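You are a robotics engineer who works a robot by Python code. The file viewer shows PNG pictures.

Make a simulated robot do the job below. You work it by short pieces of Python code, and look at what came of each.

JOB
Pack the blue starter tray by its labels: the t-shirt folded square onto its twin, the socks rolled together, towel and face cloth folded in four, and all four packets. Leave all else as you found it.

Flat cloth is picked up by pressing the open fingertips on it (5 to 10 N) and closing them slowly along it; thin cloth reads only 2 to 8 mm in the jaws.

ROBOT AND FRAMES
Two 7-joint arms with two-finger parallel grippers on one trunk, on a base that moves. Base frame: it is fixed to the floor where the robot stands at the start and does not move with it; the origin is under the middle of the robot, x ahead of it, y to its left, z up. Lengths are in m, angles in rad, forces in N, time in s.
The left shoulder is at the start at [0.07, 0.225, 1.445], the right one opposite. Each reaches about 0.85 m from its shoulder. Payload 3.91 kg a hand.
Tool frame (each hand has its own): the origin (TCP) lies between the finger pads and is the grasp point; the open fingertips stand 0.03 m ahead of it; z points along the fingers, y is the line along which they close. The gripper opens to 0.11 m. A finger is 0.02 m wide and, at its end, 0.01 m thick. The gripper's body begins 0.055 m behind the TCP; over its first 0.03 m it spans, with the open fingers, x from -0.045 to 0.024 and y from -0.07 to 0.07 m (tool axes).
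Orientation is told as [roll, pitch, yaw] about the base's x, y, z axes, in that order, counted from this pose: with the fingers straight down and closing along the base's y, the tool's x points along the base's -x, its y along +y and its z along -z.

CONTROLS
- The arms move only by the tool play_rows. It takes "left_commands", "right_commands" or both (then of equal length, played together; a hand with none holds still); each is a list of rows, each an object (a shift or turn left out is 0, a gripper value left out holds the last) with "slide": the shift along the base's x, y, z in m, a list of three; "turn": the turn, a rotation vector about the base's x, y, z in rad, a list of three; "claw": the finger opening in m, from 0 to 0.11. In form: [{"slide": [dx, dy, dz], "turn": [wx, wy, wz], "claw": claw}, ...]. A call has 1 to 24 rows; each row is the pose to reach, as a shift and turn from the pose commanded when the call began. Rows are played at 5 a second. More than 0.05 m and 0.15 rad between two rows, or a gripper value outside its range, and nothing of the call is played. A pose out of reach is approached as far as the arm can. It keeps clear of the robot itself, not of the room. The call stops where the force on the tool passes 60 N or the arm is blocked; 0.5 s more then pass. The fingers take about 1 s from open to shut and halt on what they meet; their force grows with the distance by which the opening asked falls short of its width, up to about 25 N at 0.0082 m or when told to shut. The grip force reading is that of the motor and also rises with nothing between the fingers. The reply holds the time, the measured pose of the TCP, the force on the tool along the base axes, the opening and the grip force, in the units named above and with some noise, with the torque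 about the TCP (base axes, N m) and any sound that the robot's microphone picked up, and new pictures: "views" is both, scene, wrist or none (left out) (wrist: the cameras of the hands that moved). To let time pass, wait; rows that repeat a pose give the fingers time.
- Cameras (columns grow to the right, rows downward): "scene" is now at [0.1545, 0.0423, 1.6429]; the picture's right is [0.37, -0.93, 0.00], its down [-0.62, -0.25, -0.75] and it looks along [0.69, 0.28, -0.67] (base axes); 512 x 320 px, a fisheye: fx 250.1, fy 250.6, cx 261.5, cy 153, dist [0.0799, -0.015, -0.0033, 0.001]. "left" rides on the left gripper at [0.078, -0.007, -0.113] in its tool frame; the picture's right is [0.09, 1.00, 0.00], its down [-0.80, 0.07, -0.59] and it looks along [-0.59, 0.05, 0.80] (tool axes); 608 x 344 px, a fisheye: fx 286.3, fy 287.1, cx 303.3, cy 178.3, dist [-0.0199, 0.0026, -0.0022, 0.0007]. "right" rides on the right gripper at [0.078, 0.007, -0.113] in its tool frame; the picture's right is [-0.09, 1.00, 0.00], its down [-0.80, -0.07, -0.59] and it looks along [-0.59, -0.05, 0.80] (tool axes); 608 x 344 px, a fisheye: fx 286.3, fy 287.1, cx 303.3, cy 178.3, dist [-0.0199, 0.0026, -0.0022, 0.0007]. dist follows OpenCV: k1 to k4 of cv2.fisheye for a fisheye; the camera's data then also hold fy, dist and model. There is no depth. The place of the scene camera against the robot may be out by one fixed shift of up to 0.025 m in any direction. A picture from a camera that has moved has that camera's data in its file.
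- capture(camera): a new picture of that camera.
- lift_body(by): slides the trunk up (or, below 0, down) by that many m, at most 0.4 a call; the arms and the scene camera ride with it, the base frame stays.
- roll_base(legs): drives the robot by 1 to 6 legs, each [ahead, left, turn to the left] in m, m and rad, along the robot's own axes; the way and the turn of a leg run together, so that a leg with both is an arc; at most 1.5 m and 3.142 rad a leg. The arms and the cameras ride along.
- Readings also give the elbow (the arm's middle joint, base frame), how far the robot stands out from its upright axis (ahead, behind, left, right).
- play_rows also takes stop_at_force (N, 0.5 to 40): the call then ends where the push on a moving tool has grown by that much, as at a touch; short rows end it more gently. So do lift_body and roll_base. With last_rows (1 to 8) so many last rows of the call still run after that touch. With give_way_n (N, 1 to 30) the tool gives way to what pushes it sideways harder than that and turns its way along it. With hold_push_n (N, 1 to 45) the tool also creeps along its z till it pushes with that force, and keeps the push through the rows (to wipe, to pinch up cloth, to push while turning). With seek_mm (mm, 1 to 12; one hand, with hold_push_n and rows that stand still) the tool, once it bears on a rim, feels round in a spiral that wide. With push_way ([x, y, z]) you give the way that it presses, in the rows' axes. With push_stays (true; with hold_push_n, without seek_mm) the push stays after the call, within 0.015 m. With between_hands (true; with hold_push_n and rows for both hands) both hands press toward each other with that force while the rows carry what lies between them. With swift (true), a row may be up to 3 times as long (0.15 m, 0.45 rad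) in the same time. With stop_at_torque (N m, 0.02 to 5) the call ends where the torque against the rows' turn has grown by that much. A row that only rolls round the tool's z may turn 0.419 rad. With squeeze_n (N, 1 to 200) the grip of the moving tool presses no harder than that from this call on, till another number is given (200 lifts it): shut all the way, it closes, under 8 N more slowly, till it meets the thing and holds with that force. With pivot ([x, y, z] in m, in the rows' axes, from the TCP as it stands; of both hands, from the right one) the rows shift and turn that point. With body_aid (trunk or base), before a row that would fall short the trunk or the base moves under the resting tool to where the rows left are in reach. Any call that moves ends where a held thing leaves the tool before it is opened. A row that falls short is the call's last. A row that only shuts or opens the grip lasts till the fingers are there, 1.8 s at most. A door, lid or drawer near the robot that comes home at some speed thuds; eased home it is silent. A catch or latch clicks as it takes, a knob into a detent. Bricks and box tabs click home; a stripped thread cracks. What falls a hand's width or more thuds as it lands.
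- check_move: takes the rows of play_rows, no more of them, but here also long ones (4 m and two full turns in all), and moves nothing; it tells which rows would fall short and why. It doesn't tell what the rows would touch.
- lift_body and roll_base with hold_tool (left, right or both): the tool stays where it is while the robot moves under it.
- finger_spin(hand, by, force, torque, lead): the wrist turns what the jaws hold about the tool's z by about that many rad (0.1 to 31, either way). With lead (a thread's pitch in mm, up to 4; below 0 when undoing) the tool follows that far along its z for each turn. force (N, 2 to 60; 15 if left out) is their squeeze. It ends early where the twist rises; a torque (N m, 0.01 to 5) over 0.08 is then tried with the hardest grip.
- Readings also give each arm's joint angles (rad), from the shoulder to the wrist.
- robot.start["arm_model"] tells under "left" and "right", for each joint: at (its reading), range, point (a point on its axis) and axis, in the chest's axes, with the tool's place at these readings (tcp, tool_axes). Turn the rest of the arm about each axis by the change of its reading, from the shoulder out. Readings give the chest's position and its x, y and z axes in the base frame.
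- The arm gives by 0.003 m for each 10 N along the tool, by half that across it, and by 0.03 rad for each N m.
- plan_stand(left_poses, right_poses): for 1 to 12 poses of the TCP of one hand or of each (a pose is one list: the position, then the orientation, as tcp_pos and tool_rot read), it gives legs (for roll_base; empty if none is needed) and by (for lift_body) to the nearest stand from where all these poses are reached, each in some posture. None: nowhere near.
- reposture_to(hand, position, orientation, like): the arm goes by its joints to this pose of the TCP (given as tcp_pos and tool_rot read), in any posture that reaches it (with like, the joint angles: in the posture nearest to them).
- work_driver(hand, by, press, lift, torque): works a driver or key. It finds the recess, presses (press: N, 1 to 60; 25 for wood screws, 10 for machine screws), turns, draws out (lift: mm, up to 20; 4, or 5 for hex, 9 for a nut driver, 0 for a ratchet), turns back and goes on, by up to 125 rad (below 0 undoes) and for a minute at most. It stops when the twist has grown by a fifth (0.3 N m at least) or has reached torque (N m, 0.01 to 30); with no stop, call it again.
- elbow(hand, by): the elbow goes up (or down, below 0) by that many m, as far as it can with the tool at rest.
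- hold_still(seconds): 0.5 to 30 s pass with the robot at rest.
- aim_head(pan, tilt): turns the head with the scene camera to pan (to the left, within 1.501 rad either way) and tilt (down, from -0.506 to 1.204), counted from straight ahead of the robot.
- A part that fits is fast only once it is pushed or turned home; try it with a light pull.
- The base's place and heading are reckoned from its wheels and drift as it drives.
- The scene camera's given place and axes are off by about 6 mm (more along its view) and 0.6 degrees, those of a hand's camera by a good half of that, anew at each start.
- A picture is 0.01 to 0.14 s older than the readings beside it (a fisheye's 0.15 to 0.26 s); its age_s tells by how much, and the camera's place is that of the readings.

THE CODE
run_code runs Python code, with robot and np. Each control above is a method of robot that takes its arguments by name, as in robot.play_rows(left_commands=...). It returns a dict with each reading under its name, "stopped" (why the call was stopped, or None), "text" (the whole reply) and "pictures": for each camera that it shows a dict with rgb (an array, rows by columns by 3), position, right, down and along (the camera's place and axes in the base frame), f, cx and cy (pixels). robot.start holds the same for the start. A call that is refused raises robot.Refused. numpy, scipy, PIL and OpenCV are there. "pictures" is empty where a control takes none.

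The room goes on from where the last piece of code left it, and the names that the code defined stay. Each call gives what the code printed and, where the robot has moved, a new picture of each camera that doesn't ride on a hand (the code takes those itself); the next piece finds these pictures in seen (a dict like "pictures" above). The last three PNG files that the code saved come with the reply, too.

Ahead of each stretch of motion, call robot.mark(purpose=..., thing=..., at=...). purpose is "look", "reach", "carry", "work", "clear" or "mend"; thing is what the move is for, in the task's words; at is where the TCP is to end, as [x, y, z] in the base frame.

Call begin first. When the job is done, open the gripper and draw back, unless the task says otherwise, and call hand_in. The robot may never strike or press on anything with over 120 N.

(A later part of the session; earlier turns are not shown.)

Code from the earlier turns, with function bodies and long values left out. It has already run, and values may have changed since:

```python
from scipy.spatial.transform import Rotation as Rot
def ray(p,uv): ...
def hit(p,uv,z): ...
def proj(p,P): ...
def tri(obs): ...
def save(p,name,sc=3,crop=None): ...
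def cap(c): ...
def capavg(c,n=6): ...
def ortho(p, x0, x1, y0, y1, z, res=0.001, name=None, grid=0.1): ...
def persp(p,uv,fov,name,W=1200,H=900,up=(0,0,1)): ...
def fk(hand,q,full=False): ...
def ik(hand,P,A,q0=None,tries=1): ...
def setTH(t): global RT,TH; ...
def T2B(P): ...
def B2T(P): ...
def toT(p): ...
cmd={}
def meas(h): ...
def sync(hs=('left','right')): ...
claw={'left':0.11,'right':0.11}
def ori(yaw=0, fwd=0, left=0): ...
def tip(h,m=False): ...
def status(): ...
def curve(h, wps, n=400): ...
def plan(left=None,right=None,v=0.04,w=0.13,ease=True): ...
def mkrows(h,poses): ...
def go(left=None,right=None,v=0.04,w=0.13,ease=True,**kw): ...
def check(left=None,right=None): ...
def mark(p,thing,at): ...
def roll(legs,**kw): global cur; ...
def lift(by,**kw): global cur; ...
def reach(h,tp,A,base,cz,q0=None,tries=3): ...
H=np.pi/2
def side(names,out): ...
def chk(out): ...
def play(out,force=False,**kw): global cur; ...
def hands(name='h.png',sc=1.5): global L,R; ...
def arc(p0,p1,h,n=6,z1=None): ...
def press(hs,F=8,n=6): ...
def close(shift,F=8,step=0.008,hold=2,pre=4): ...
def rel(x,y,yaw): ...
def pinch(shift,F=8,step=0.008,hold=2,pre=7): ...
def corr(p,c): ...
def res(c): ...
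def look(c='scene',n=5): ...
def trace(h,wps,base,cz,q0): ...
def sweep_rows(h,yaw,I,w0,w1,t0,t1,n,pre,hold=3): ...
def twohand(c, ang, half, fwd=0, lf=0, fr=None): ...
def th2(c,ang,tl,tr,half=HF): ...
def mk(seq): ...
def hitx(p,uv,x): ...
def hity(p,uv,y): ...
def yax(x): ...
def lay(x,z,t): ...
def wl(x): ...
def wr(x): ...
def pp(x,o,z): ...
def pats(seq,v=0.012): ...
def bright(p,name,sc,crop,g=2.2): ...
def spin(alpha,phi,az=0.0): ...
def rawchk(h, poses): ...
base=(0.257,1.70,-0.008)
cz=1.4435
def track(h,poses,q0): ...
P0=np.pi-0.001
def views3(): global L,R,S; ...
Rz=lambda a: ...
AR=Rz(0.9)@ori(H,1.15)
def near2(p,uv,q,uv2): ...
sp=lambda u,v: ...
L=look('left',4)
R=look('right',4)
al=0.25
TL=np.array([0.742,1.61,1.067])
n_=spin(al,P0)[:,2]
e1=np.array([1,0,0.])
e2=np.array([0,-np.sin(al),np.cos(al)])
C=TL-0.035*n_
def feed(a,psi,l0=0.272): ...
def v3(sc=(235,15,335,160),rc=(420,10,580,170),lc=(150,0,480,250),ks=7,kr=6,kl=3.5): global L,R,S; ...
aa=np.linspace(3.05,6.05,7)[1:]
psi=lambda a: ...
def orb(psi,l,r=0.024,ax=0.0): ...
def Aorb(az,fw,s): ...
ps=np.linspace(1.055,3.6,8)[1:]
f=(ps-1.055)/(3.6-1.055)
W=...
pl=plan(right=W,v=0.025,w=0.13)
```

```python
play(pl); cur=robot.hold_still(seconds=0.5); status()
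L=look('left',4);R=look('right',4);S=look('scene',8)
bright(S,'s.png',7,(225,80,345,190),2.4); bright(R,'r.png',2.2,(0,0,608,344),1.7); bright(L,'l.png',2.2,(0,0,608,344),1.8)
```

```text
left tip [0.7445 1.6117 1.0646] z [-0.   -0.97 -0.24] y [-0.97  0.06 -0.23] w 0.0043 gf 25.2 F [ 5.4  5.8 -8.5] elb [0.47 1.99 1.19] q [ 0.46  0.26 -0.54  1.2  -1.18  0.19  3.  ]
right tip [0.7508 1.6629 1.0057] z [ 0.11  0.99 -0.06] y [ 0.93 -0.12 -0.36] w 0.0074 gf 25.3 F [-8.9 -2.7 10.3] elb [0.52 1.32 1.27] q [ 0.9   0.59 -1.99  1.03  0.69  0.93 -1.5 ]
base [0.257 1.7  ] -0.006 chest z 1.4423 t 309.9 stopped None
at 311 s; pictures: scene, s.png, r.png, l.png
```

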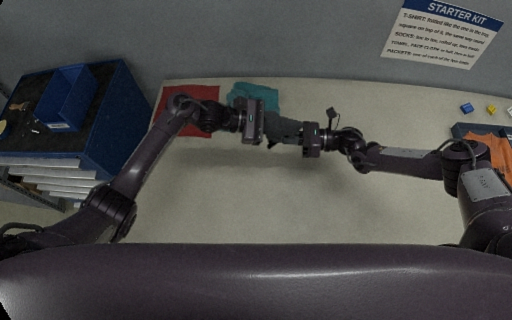

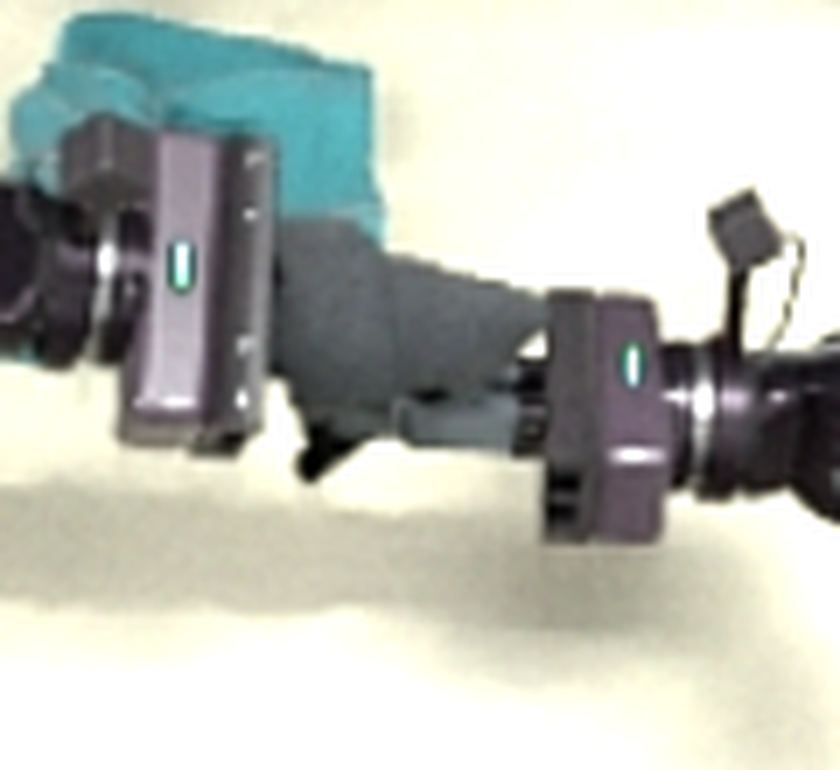

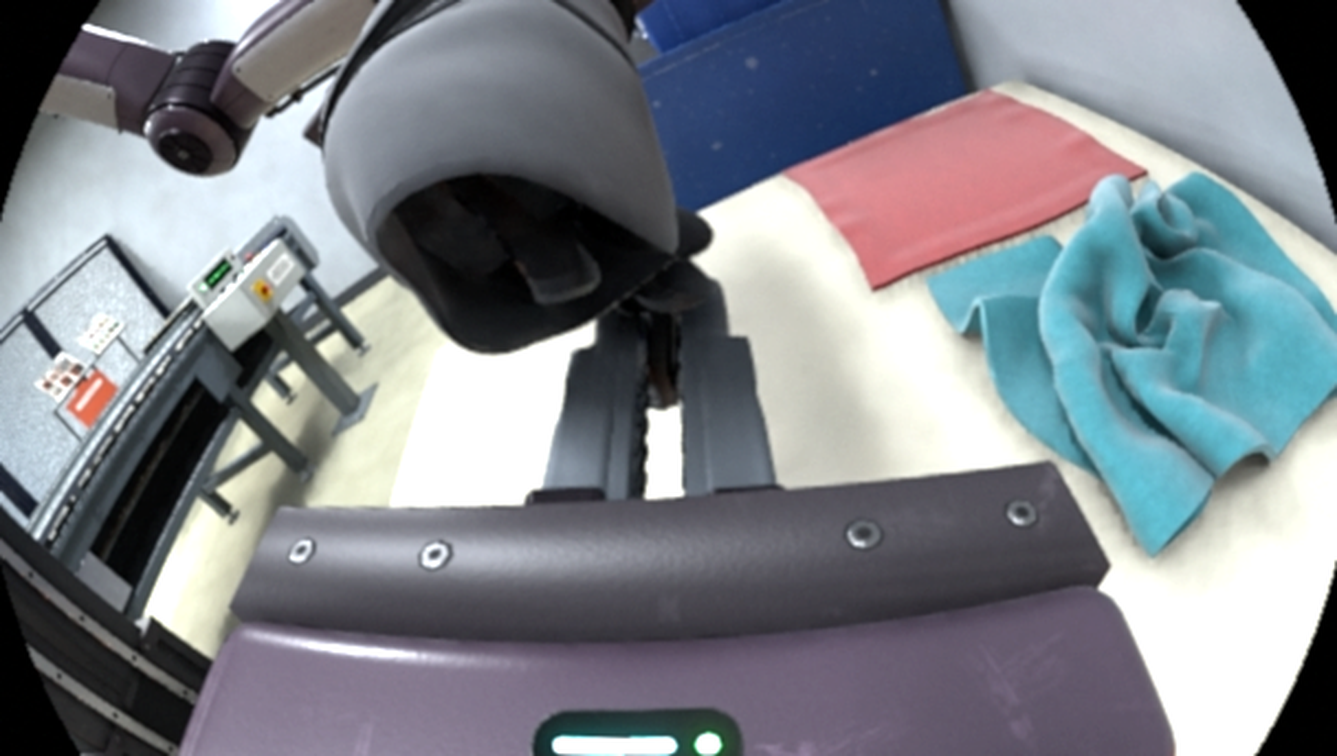

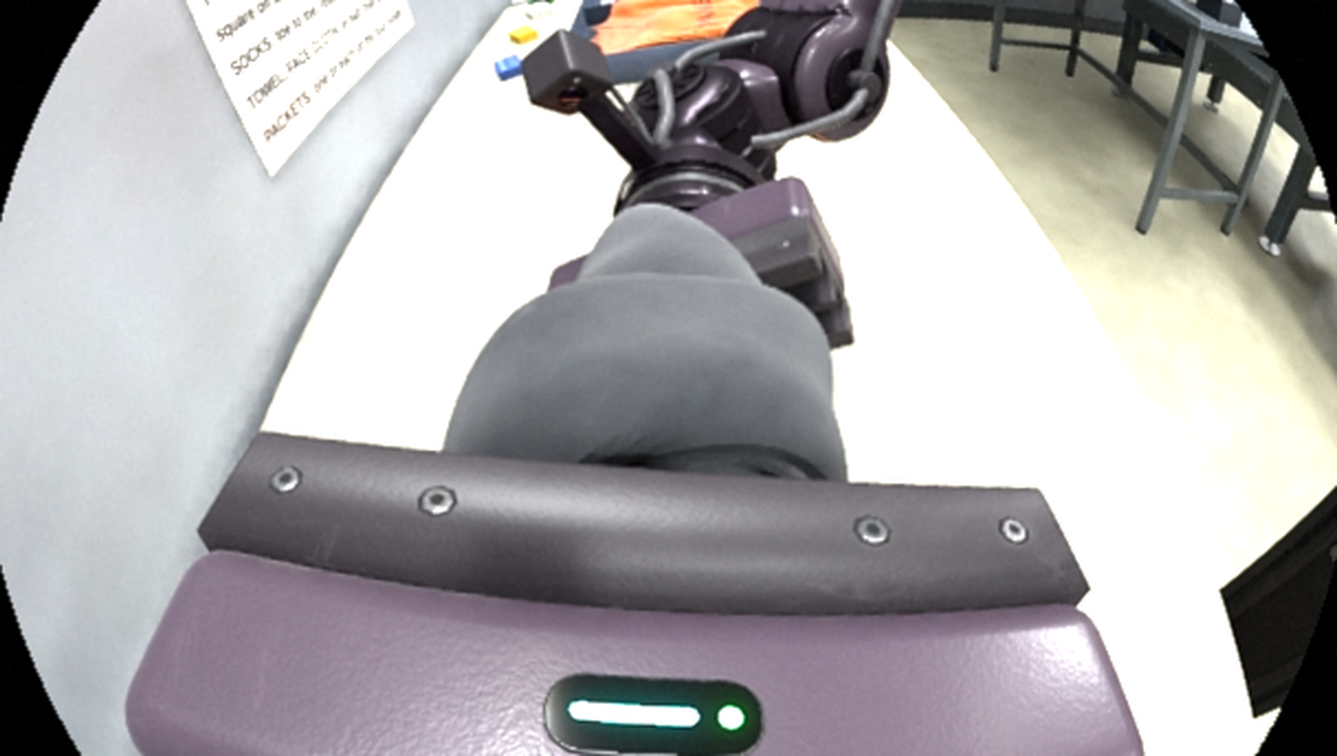

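```python
def Afrom(z,y):
    z=np.array(z,float); z/=np.linalg.norm(z); y=np.array(y,float); y=y-z*(y@z); y/=np.linalg.norm(y); return np.c_[np.cross(y,z),y,z]
dG=np.cos(0.8)*e1-np.sin(0.8)*n_; AG=Afrom(dG,-e2)
A1=cmd['right'][1]; p1=tip('right').copy()
from scipy.spatial.transform import Slerp
def Amix(A,B,k): return Slerp([0,1],Rot.from_matrix([A,B]))([k]).as_matrix()[0]
mark('clear','socks: let go of the cuffs',(0.65,1.63,1.065))
go(right=[((0.743,1.663,1.012),A1,None)],v=0.02)
pl=plan(right=[((0.741,1.663,1.010),A1,0.03),((0.737,1.660,1.000),A1,0.05),((0.725,1.635,0.975),A1,0.06),((0.705,1.580,0.975),Amix(A1,AG,0.25),0.07),((0.660,1.585,1.02),Amix(A1,AG,0.7),0.085),((0.645,1.63,1.068),AG,0.09)],v=0.03,w=0.13)
print(chk(pl)); play(pl); cur=robot.hold_still(seconds=0.5); status()
L=look('left',4);R=look('right',4);S=look('scene',8)
bright(S,'s.png',7,(225,80,345,190),2.4); bright(R,'r.png',2.2,(0,0,608,344),1.7); bright(L,'l.png',2.2,(0,0,608,344),1.8)
```

```text
every row is in reach
left tip [0.7415 1.6091 1.0673] z [-0.   -0.97 -0.24] y [-0.97  0.06 -0.22] w 0.0043 gf 24.9 F [0.7 2.7 0.4] elb [0.47 1.99 1.19] q [ 0.46  0.26 -0.54  1.21 -1.18  0.18  3.02]
right tip [0.6444 1.6302 1.069 ] z [0.69 0.7  0.18] y [ 0.    0.25 -0.97] w 0.0901 gf 0.1 F [-1.6 -0.7  0.6] elb [0.34 1.25 1.24] q [ 0.09  0.9  -1.36  1.74  0.81  0.56 -0.71]
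base [0.257 1.7  ] -0.008 chest z 1.4432 t 317.7 stopped None
at 318 s; pictures: scene, s.png, r.png, l.png
```

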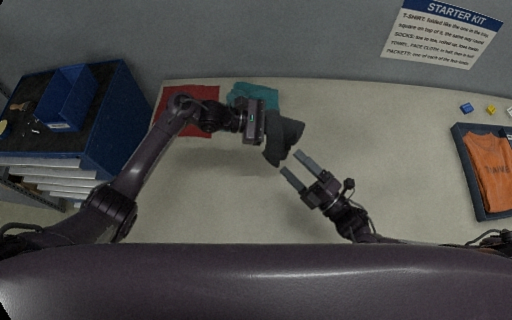

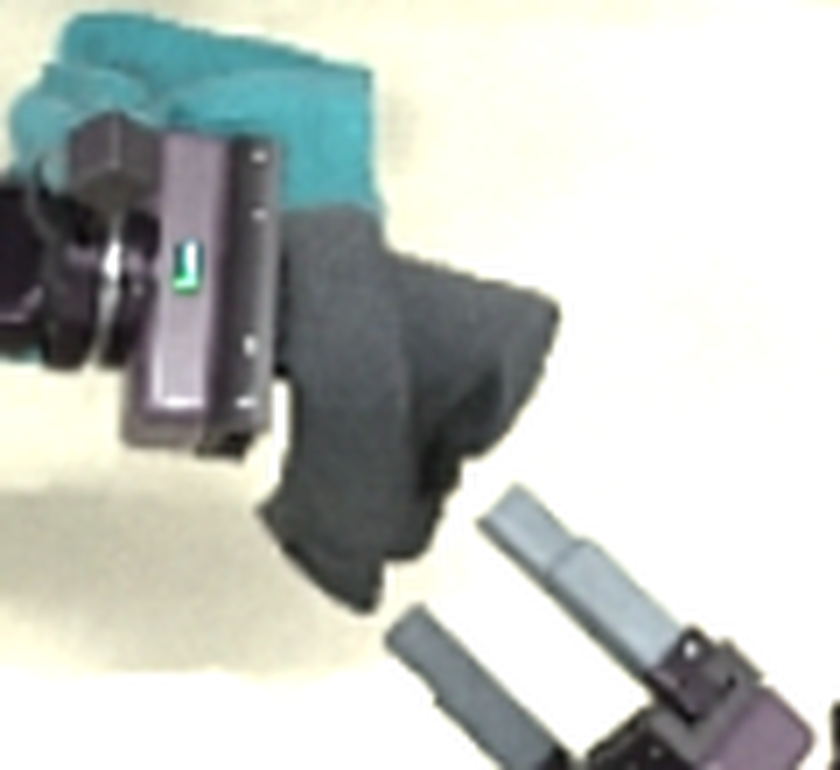

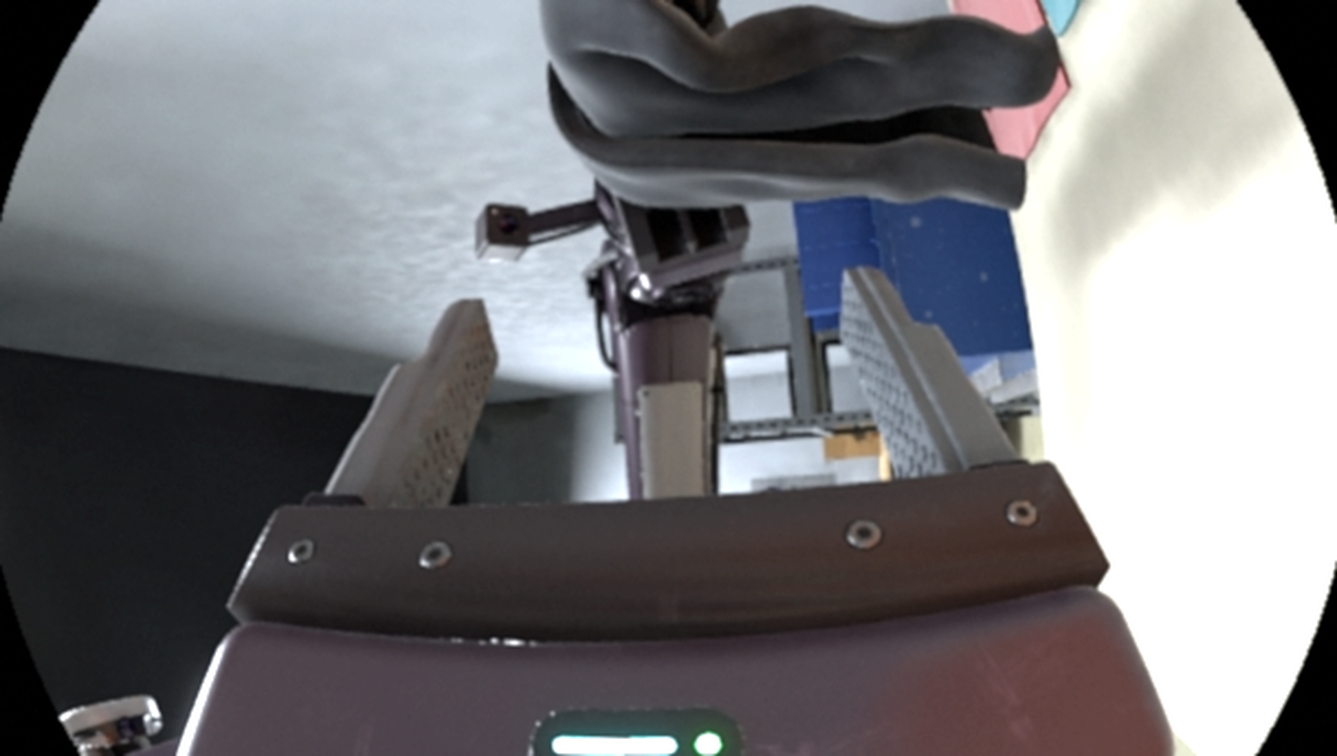

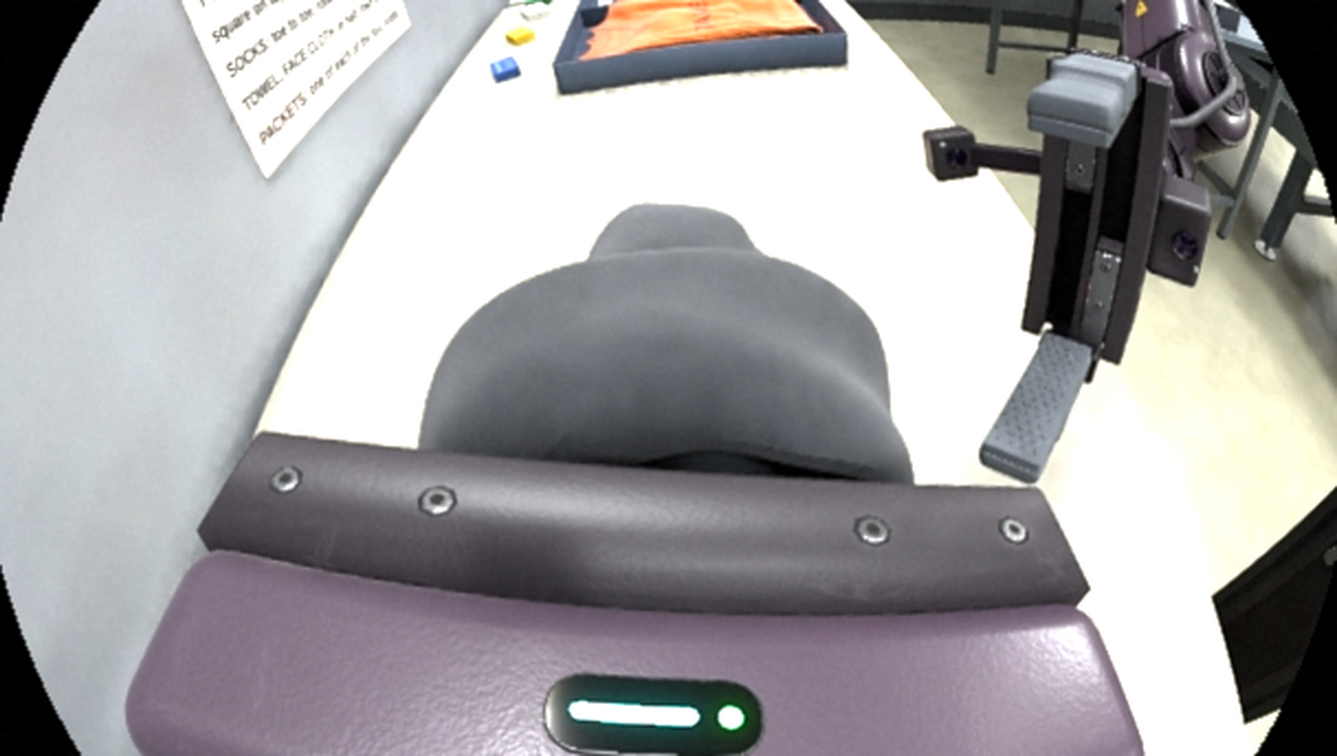

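```python
TLm=tip('left').copy()
Gp=lambda dx,s: TL+e1*dx-n_*s
mark('reach','socks: the roll',Gp(0.022,0.064))
pl=plan(right=[(Gp(-0.08,0.060),AG,0.092),(Gp(-0.04,0.064),AG,0.092),(Gp(0.0,0.064),AG,0.088),(Gp(0.022,0.064),AG,0.075)],v=0.022)
print(chk(pl)); play(pl); cur=robot.hold_still(seconds=0.5); status()
def v3b(sc=(225,80,345,190)):
    global L,R,S
    L=look('left',4);R=look('right',4);S=look('scene',8)
    bright(S,'s.png',7,sc,2.4); bright(R,'r.png',2.2,(0,0,608,344),1.7); bright(L,'l.png',2.2,(0,0,608,344),1.8)
v3b()
```

```text
every row is in reach
left tip [0.7416 1.6094 1.0673] z [-0.   -0.97 -0.24] y [-0.97  0.06 -0.22] w 0.0043 gf 25.1 F [-0.   0.8  1.1] elb [0.47 1.99 1.19] q [ 0.46  0.26 -0.54  1.21 -1.18  0.18  3.02]
right tip [0.7636 1.6723 1.0837] z [0.69 0.7  0.18] y [ 0.    0.25 -0.97] w 0.0753 gf 0.6 F [-2.3  0.3  1.4] elb [0.4  1.29 1.22] q [ 0.32  0.7  -1.29  1.56  0.62  0.45 -0.63]
base [0.257 1.7  ] -0.008 chest z 1.443 t 321.2 stopped None
at 323 s; pictures: scene, s.png, r.png, l.png
```

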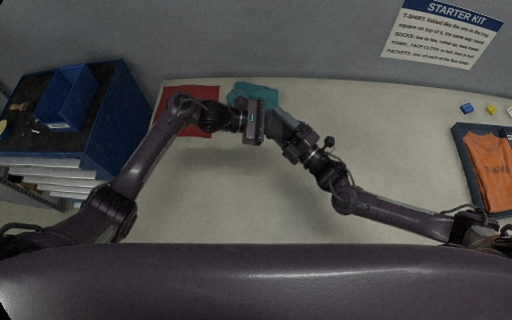

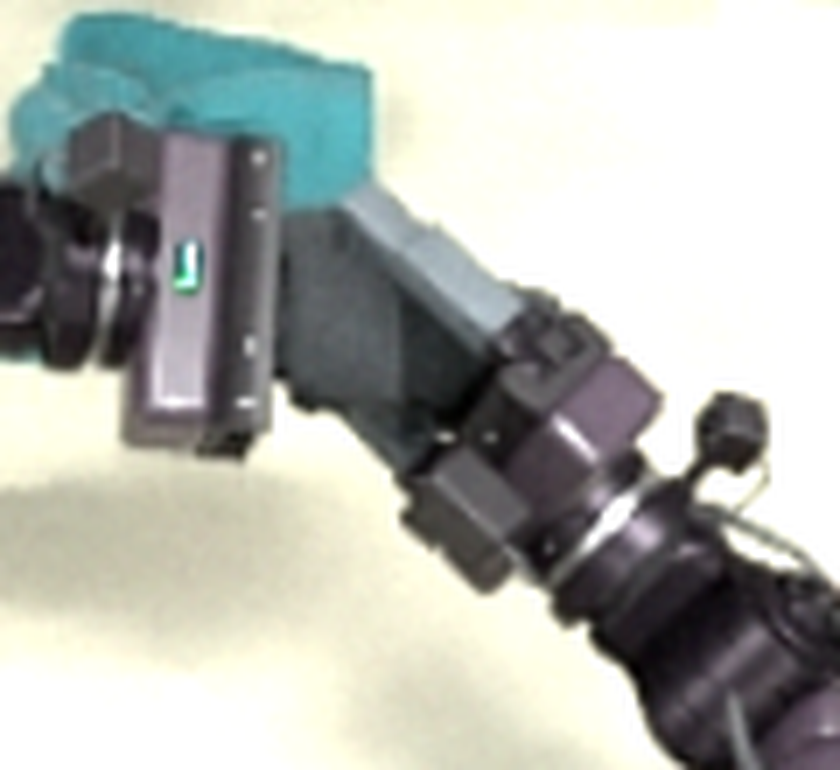

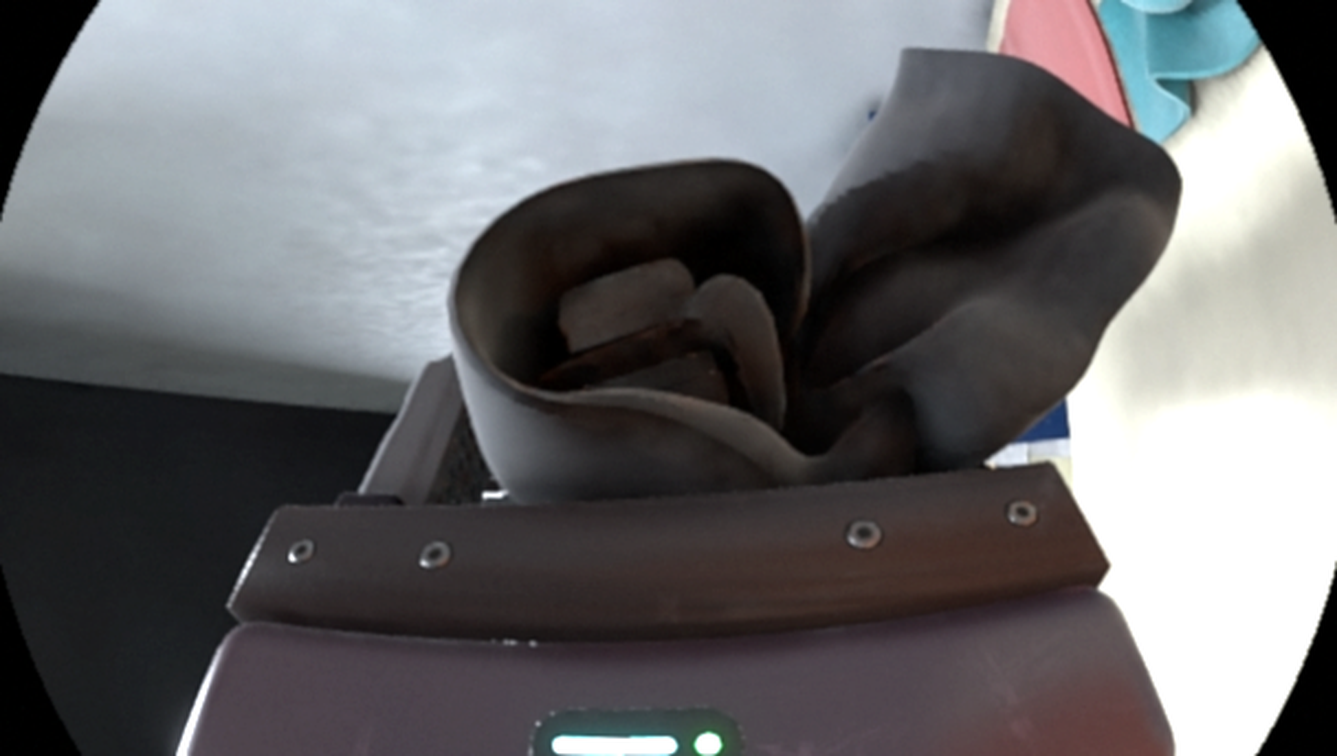

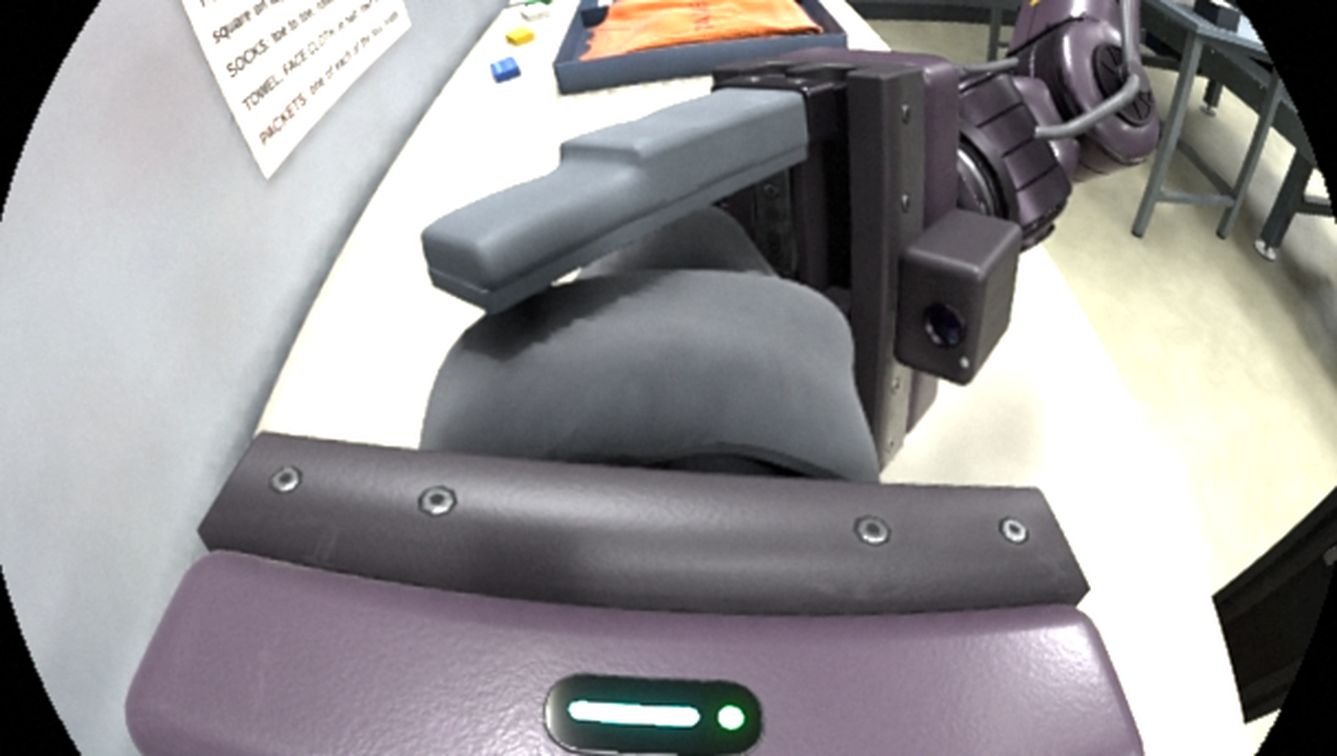

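```python
AL=cmd['left'][1]; pR=Gp(0.022,0.064)
mark('work','socks: take the roll off the left fingers',TL-n_*0.11)
go(left=[(TL,AL,0.016)],right=[(pR,AG,0.07)]); robot.hold_still(seconds=0.5)
go(left=[(TL,AL,0.0122)],right=[(pR,AG,0.062)]); cur=robot.hold_still(seconds=0.5); status()
go(right=[(pR,AG,0.0)],squeeze_n=2.0); cur=robot.hold_still(seconds=0.8); status()
v3b()
```

```text
left tip [0.7418 1.6094 1.0672] z [-0.01 -0.97 -0.24] y [-0.97  0.06 -0.22] w 0.0109 gf 0.1 F [-0.7  1.3  0. ] elb [0.47 1.99 1.19] q [ 0.46  0.26 -0.54  1.21 -1.18  0.18  3.02]
right tip [0.7642 1.6715 1.0833] z [0.69 0.7  0.18] y [ 0.01  0.25 -0.97] w 0.0624 gf 0.3 F [-1.8 -0.7  1.2] elb [0.4  1.29 1.22] q [ 0.32  0.71 -1.29  1.56  0.62  0.45 -0.63]
base [0.257 1.7  ] -0.008 chest z 1.443 t 330.9 stopped None
left tip [0.7419 1.609  1.0681] z [-0.01 -0.97 -0.24] y [-0.97  0.06 -0.22] w 0.0109 gf 0.0 F [-1.5 -0.1  3.3] elb [0.47 1.99 1.19] q [ 0.46  0.26 -0.53  1.21 -1.18  0.18  3.02]
right tip [0.7641 1.6715 1.0834] z [0.69 0.7  0.18] y [ 0.    0.25 -0.97] w 0.048 gf 3.2 F [-1.5  0.5  1.2] elb [0.4  1.29 1.22] q [ 0.32  0.71 -1.28  1.56  0.62  0.45 -0.63]
base [0.257 1.7  ] -0.008 chest z 1.443 t 335.5 stopped None
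at 336 s; pictures: scene, s.png, r.png, l.png
```

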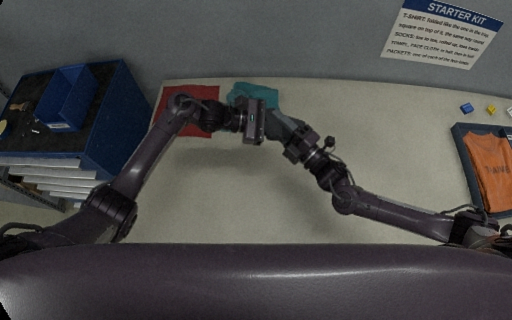

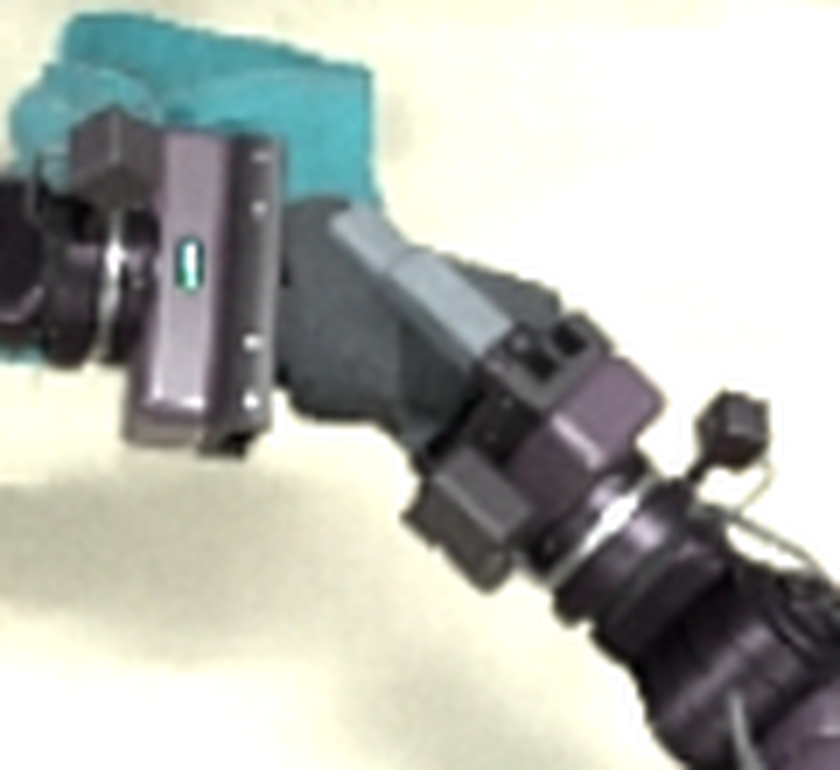

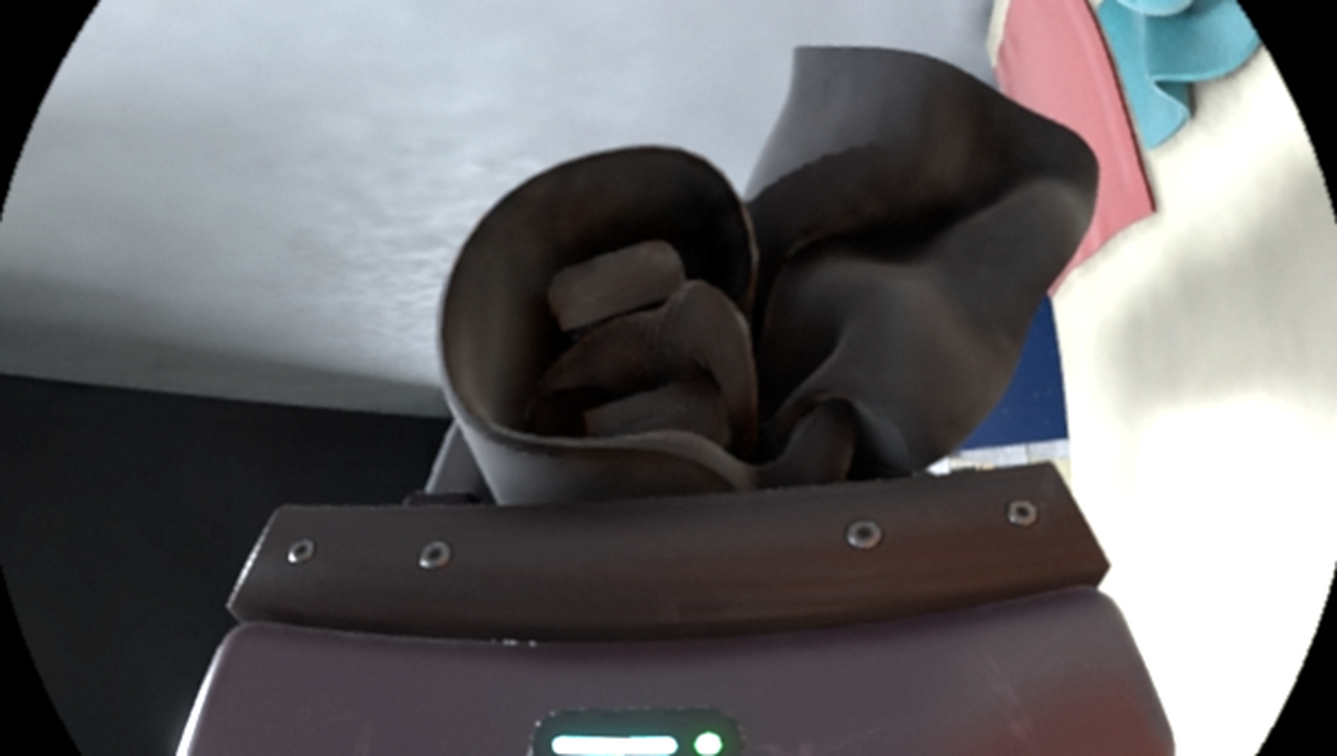

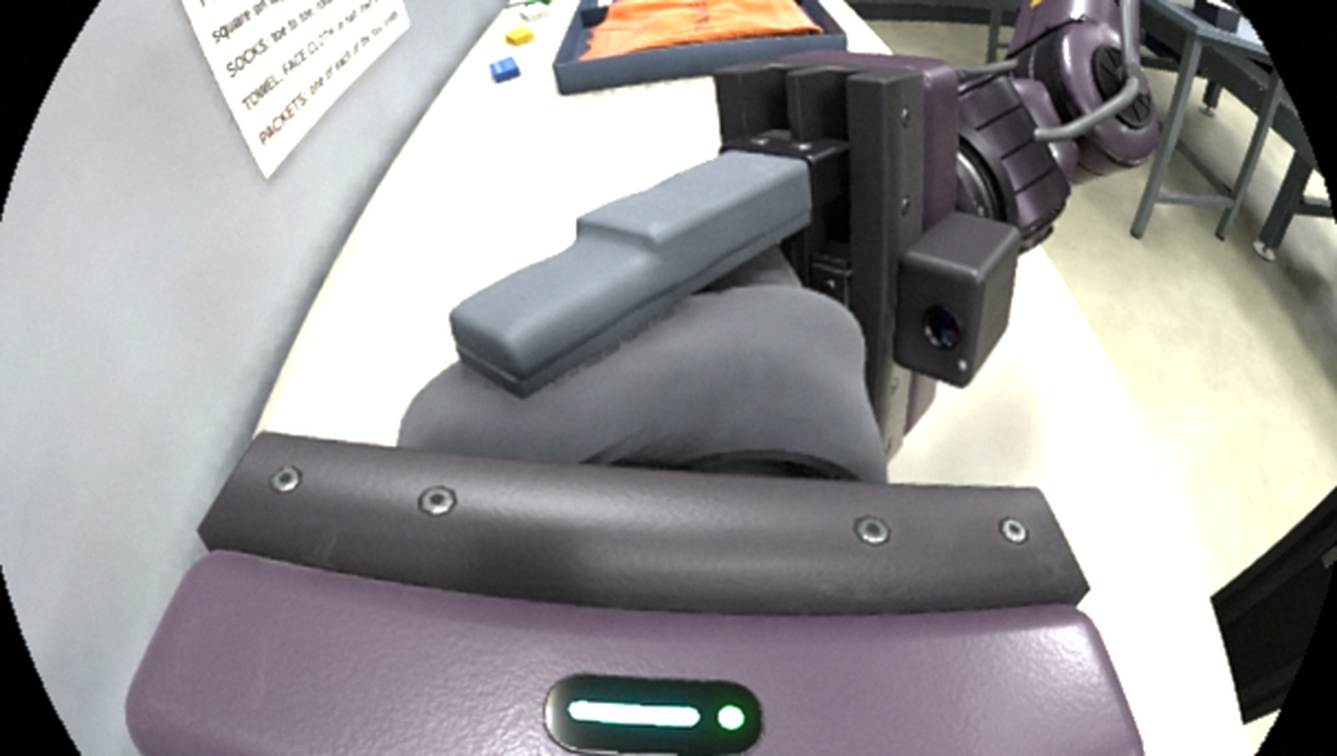

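```python
go(left=[(TL-n_*0.032,AL,None)],v=0.006); cur=robot.hold_still(seconds=0.5); status(); v3b()
```

```text
left tip [0.7414 1.6406 1.0758] z [-0.   -0.97 -0.24] y [-0.97  0.06 -0.22] w 0.0109 gf 0.1 F [-0.1 -0.2  1.6] elb [0.47 2.   1.19] q [ 0.44  0.3  -0.46  1.25 -1.25  0.19  3.02]
right tip [0.7638 1.6726 1.0837] z [0.69 0.7  0.17] y [-0.    0.24 -0.97] w 0.0433 gf 1.9 F [-2.1  2.6  1.1] elb [0.4  1.29 1.22] q [ 0.32  0.71 -1.29  1.56  0.62  0.44 -0.63]
base [0.257 1.7  ] -0.008 chest z 1.4435 t 338.4 stopped None
at 338 s; pictures: scene, s.png, r.png, l.png
```

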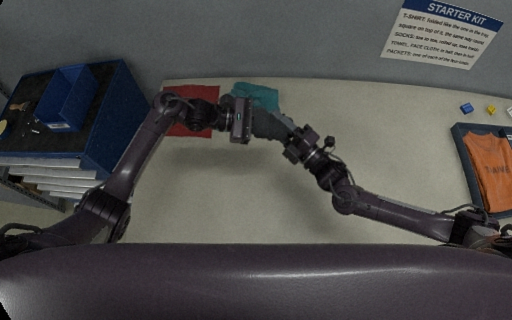

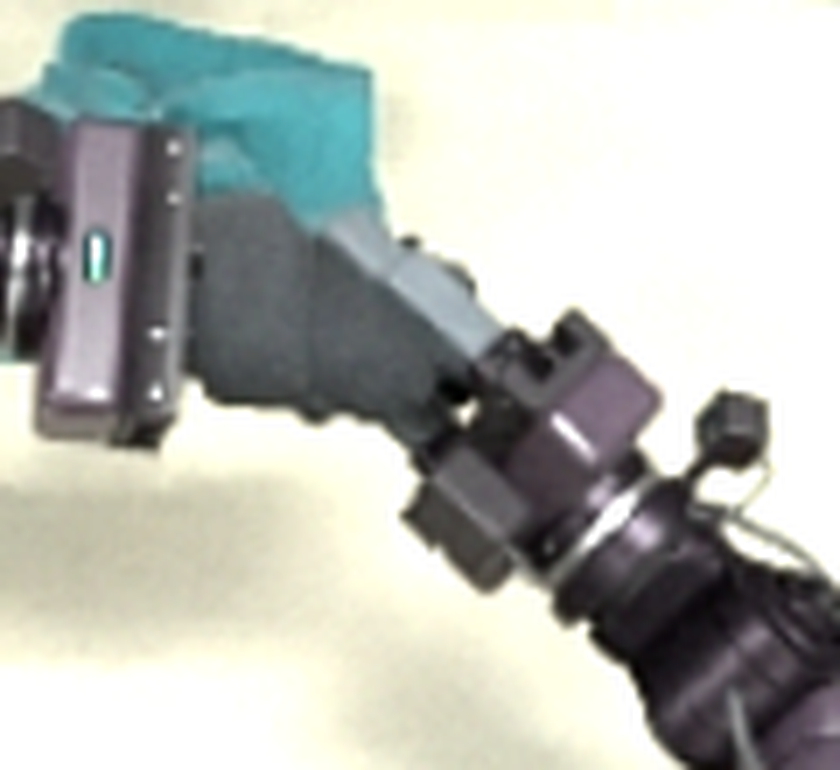

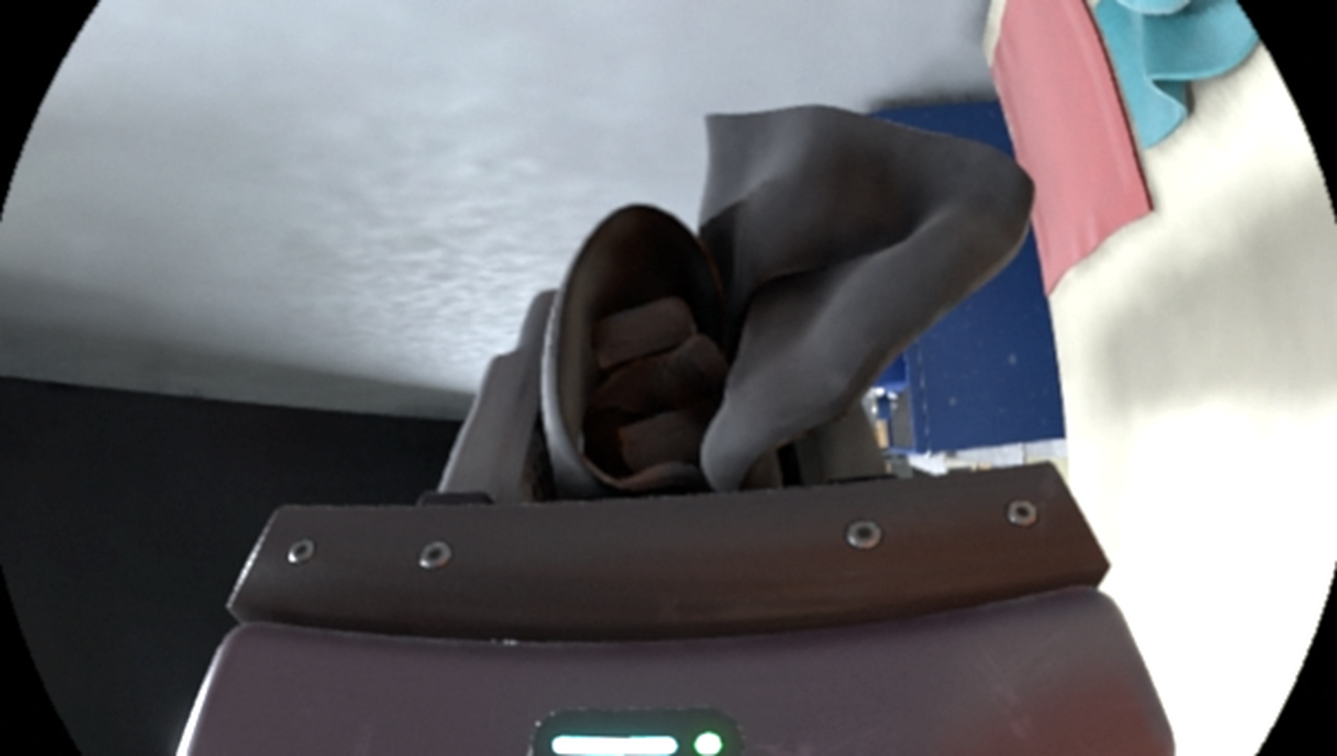

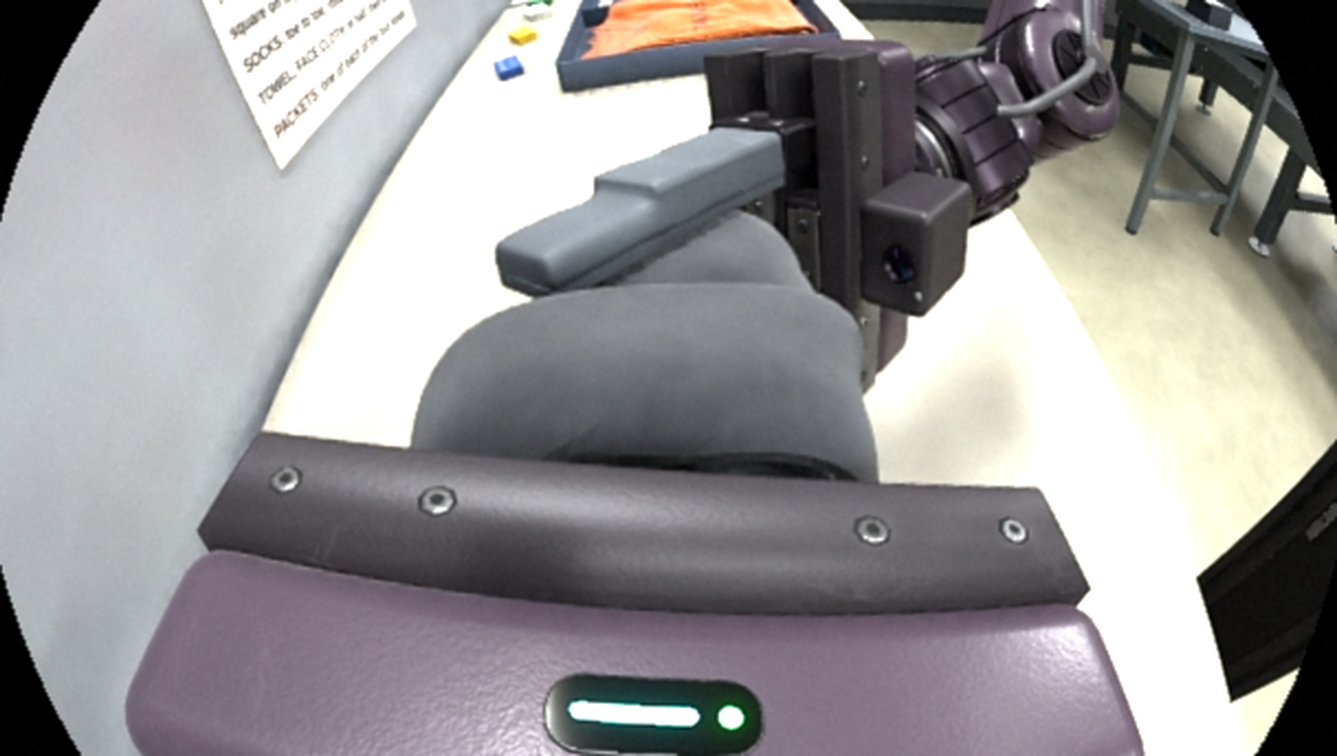

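```python
TL2=TL-n_*0.032
pR2=pR-e2*0.004
claw['right']=0.0433
go(left=[(TL2+n_*0.015,AL,0.014)],right=[(pR2,AG,0.058)],v=0.01)
go(left=[(TL2+n_*0.025,AL,0.022),(TL2+n_*0.03,AL,0.030)],v=0.01); cur=robot.hold_still(seconds=0.6); status()
R1=look('right',3)
go(left=[(TL2+n_*0.03,AL,0.0125)]); cur=robot.hold_still(seconds=0.6); status(); v3b()
bright(R1,'a.png',2.2,(170,0,560,260),2.0); bright(R,'b.png',2.2,(170,0,560,260),2.0); side(['a.png','b.png'],'r.png')
```

```text
left tip [0.7415 1.6119 1.0682] z [-0.   -0.97 -0.24] y [-0.97  0.06 -0.23] w 0.0254 gf 0.2 F [-3.1 -0.4  0. ] elb [0.47 1.99 1.19] q [ 0.45  0.25 -0.5   1.21 -1.21  0.16  3.  ]
right tip [0.7631 1.6729 1.0802] z [0.69 0.7  0.19] y [ 0.01  0.25 -0.97] w 0.0577 gf 0.0 F [-0.8 -1.5  1.3] elb [0.4  1.3  1.21] q [ 0.31  0.7  -1.28  1.54  0.63  0.46 -0.63]
base [0.257 1.7  ] -0.008 chest z 1.4435 t 341.3 stopped None
left tip [0.7418 1.6119 1.0678] z [-0.   -0.97 -0.24] y [-0.97  0.06 -0.22] w 0.0113 gf 0.2 F [-1.7  0.4  1. ] elb [0.47 1.99 1.19] q [ 0.45  0.25 -0.5   1.2  -1.21  0.16  3.  ]
right tip [0.7632 1.673  1.0802] z [0.69 0.7  0.19] y [ 0.01  0.25 -0.97] w 0.0577 gf 0.1 F [-0.5 -1.4  0.9] elb [0.4  1.3  1.21] q [ 0.31  0.7  -1.28  1.54  0.63  0.46 -0.63]
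base [0.257 1.7  ] -0.008 chest z 1.4435 t 343.2 stopped None
at 343 s; pictures: scene, s.png, l.png, r.png
```

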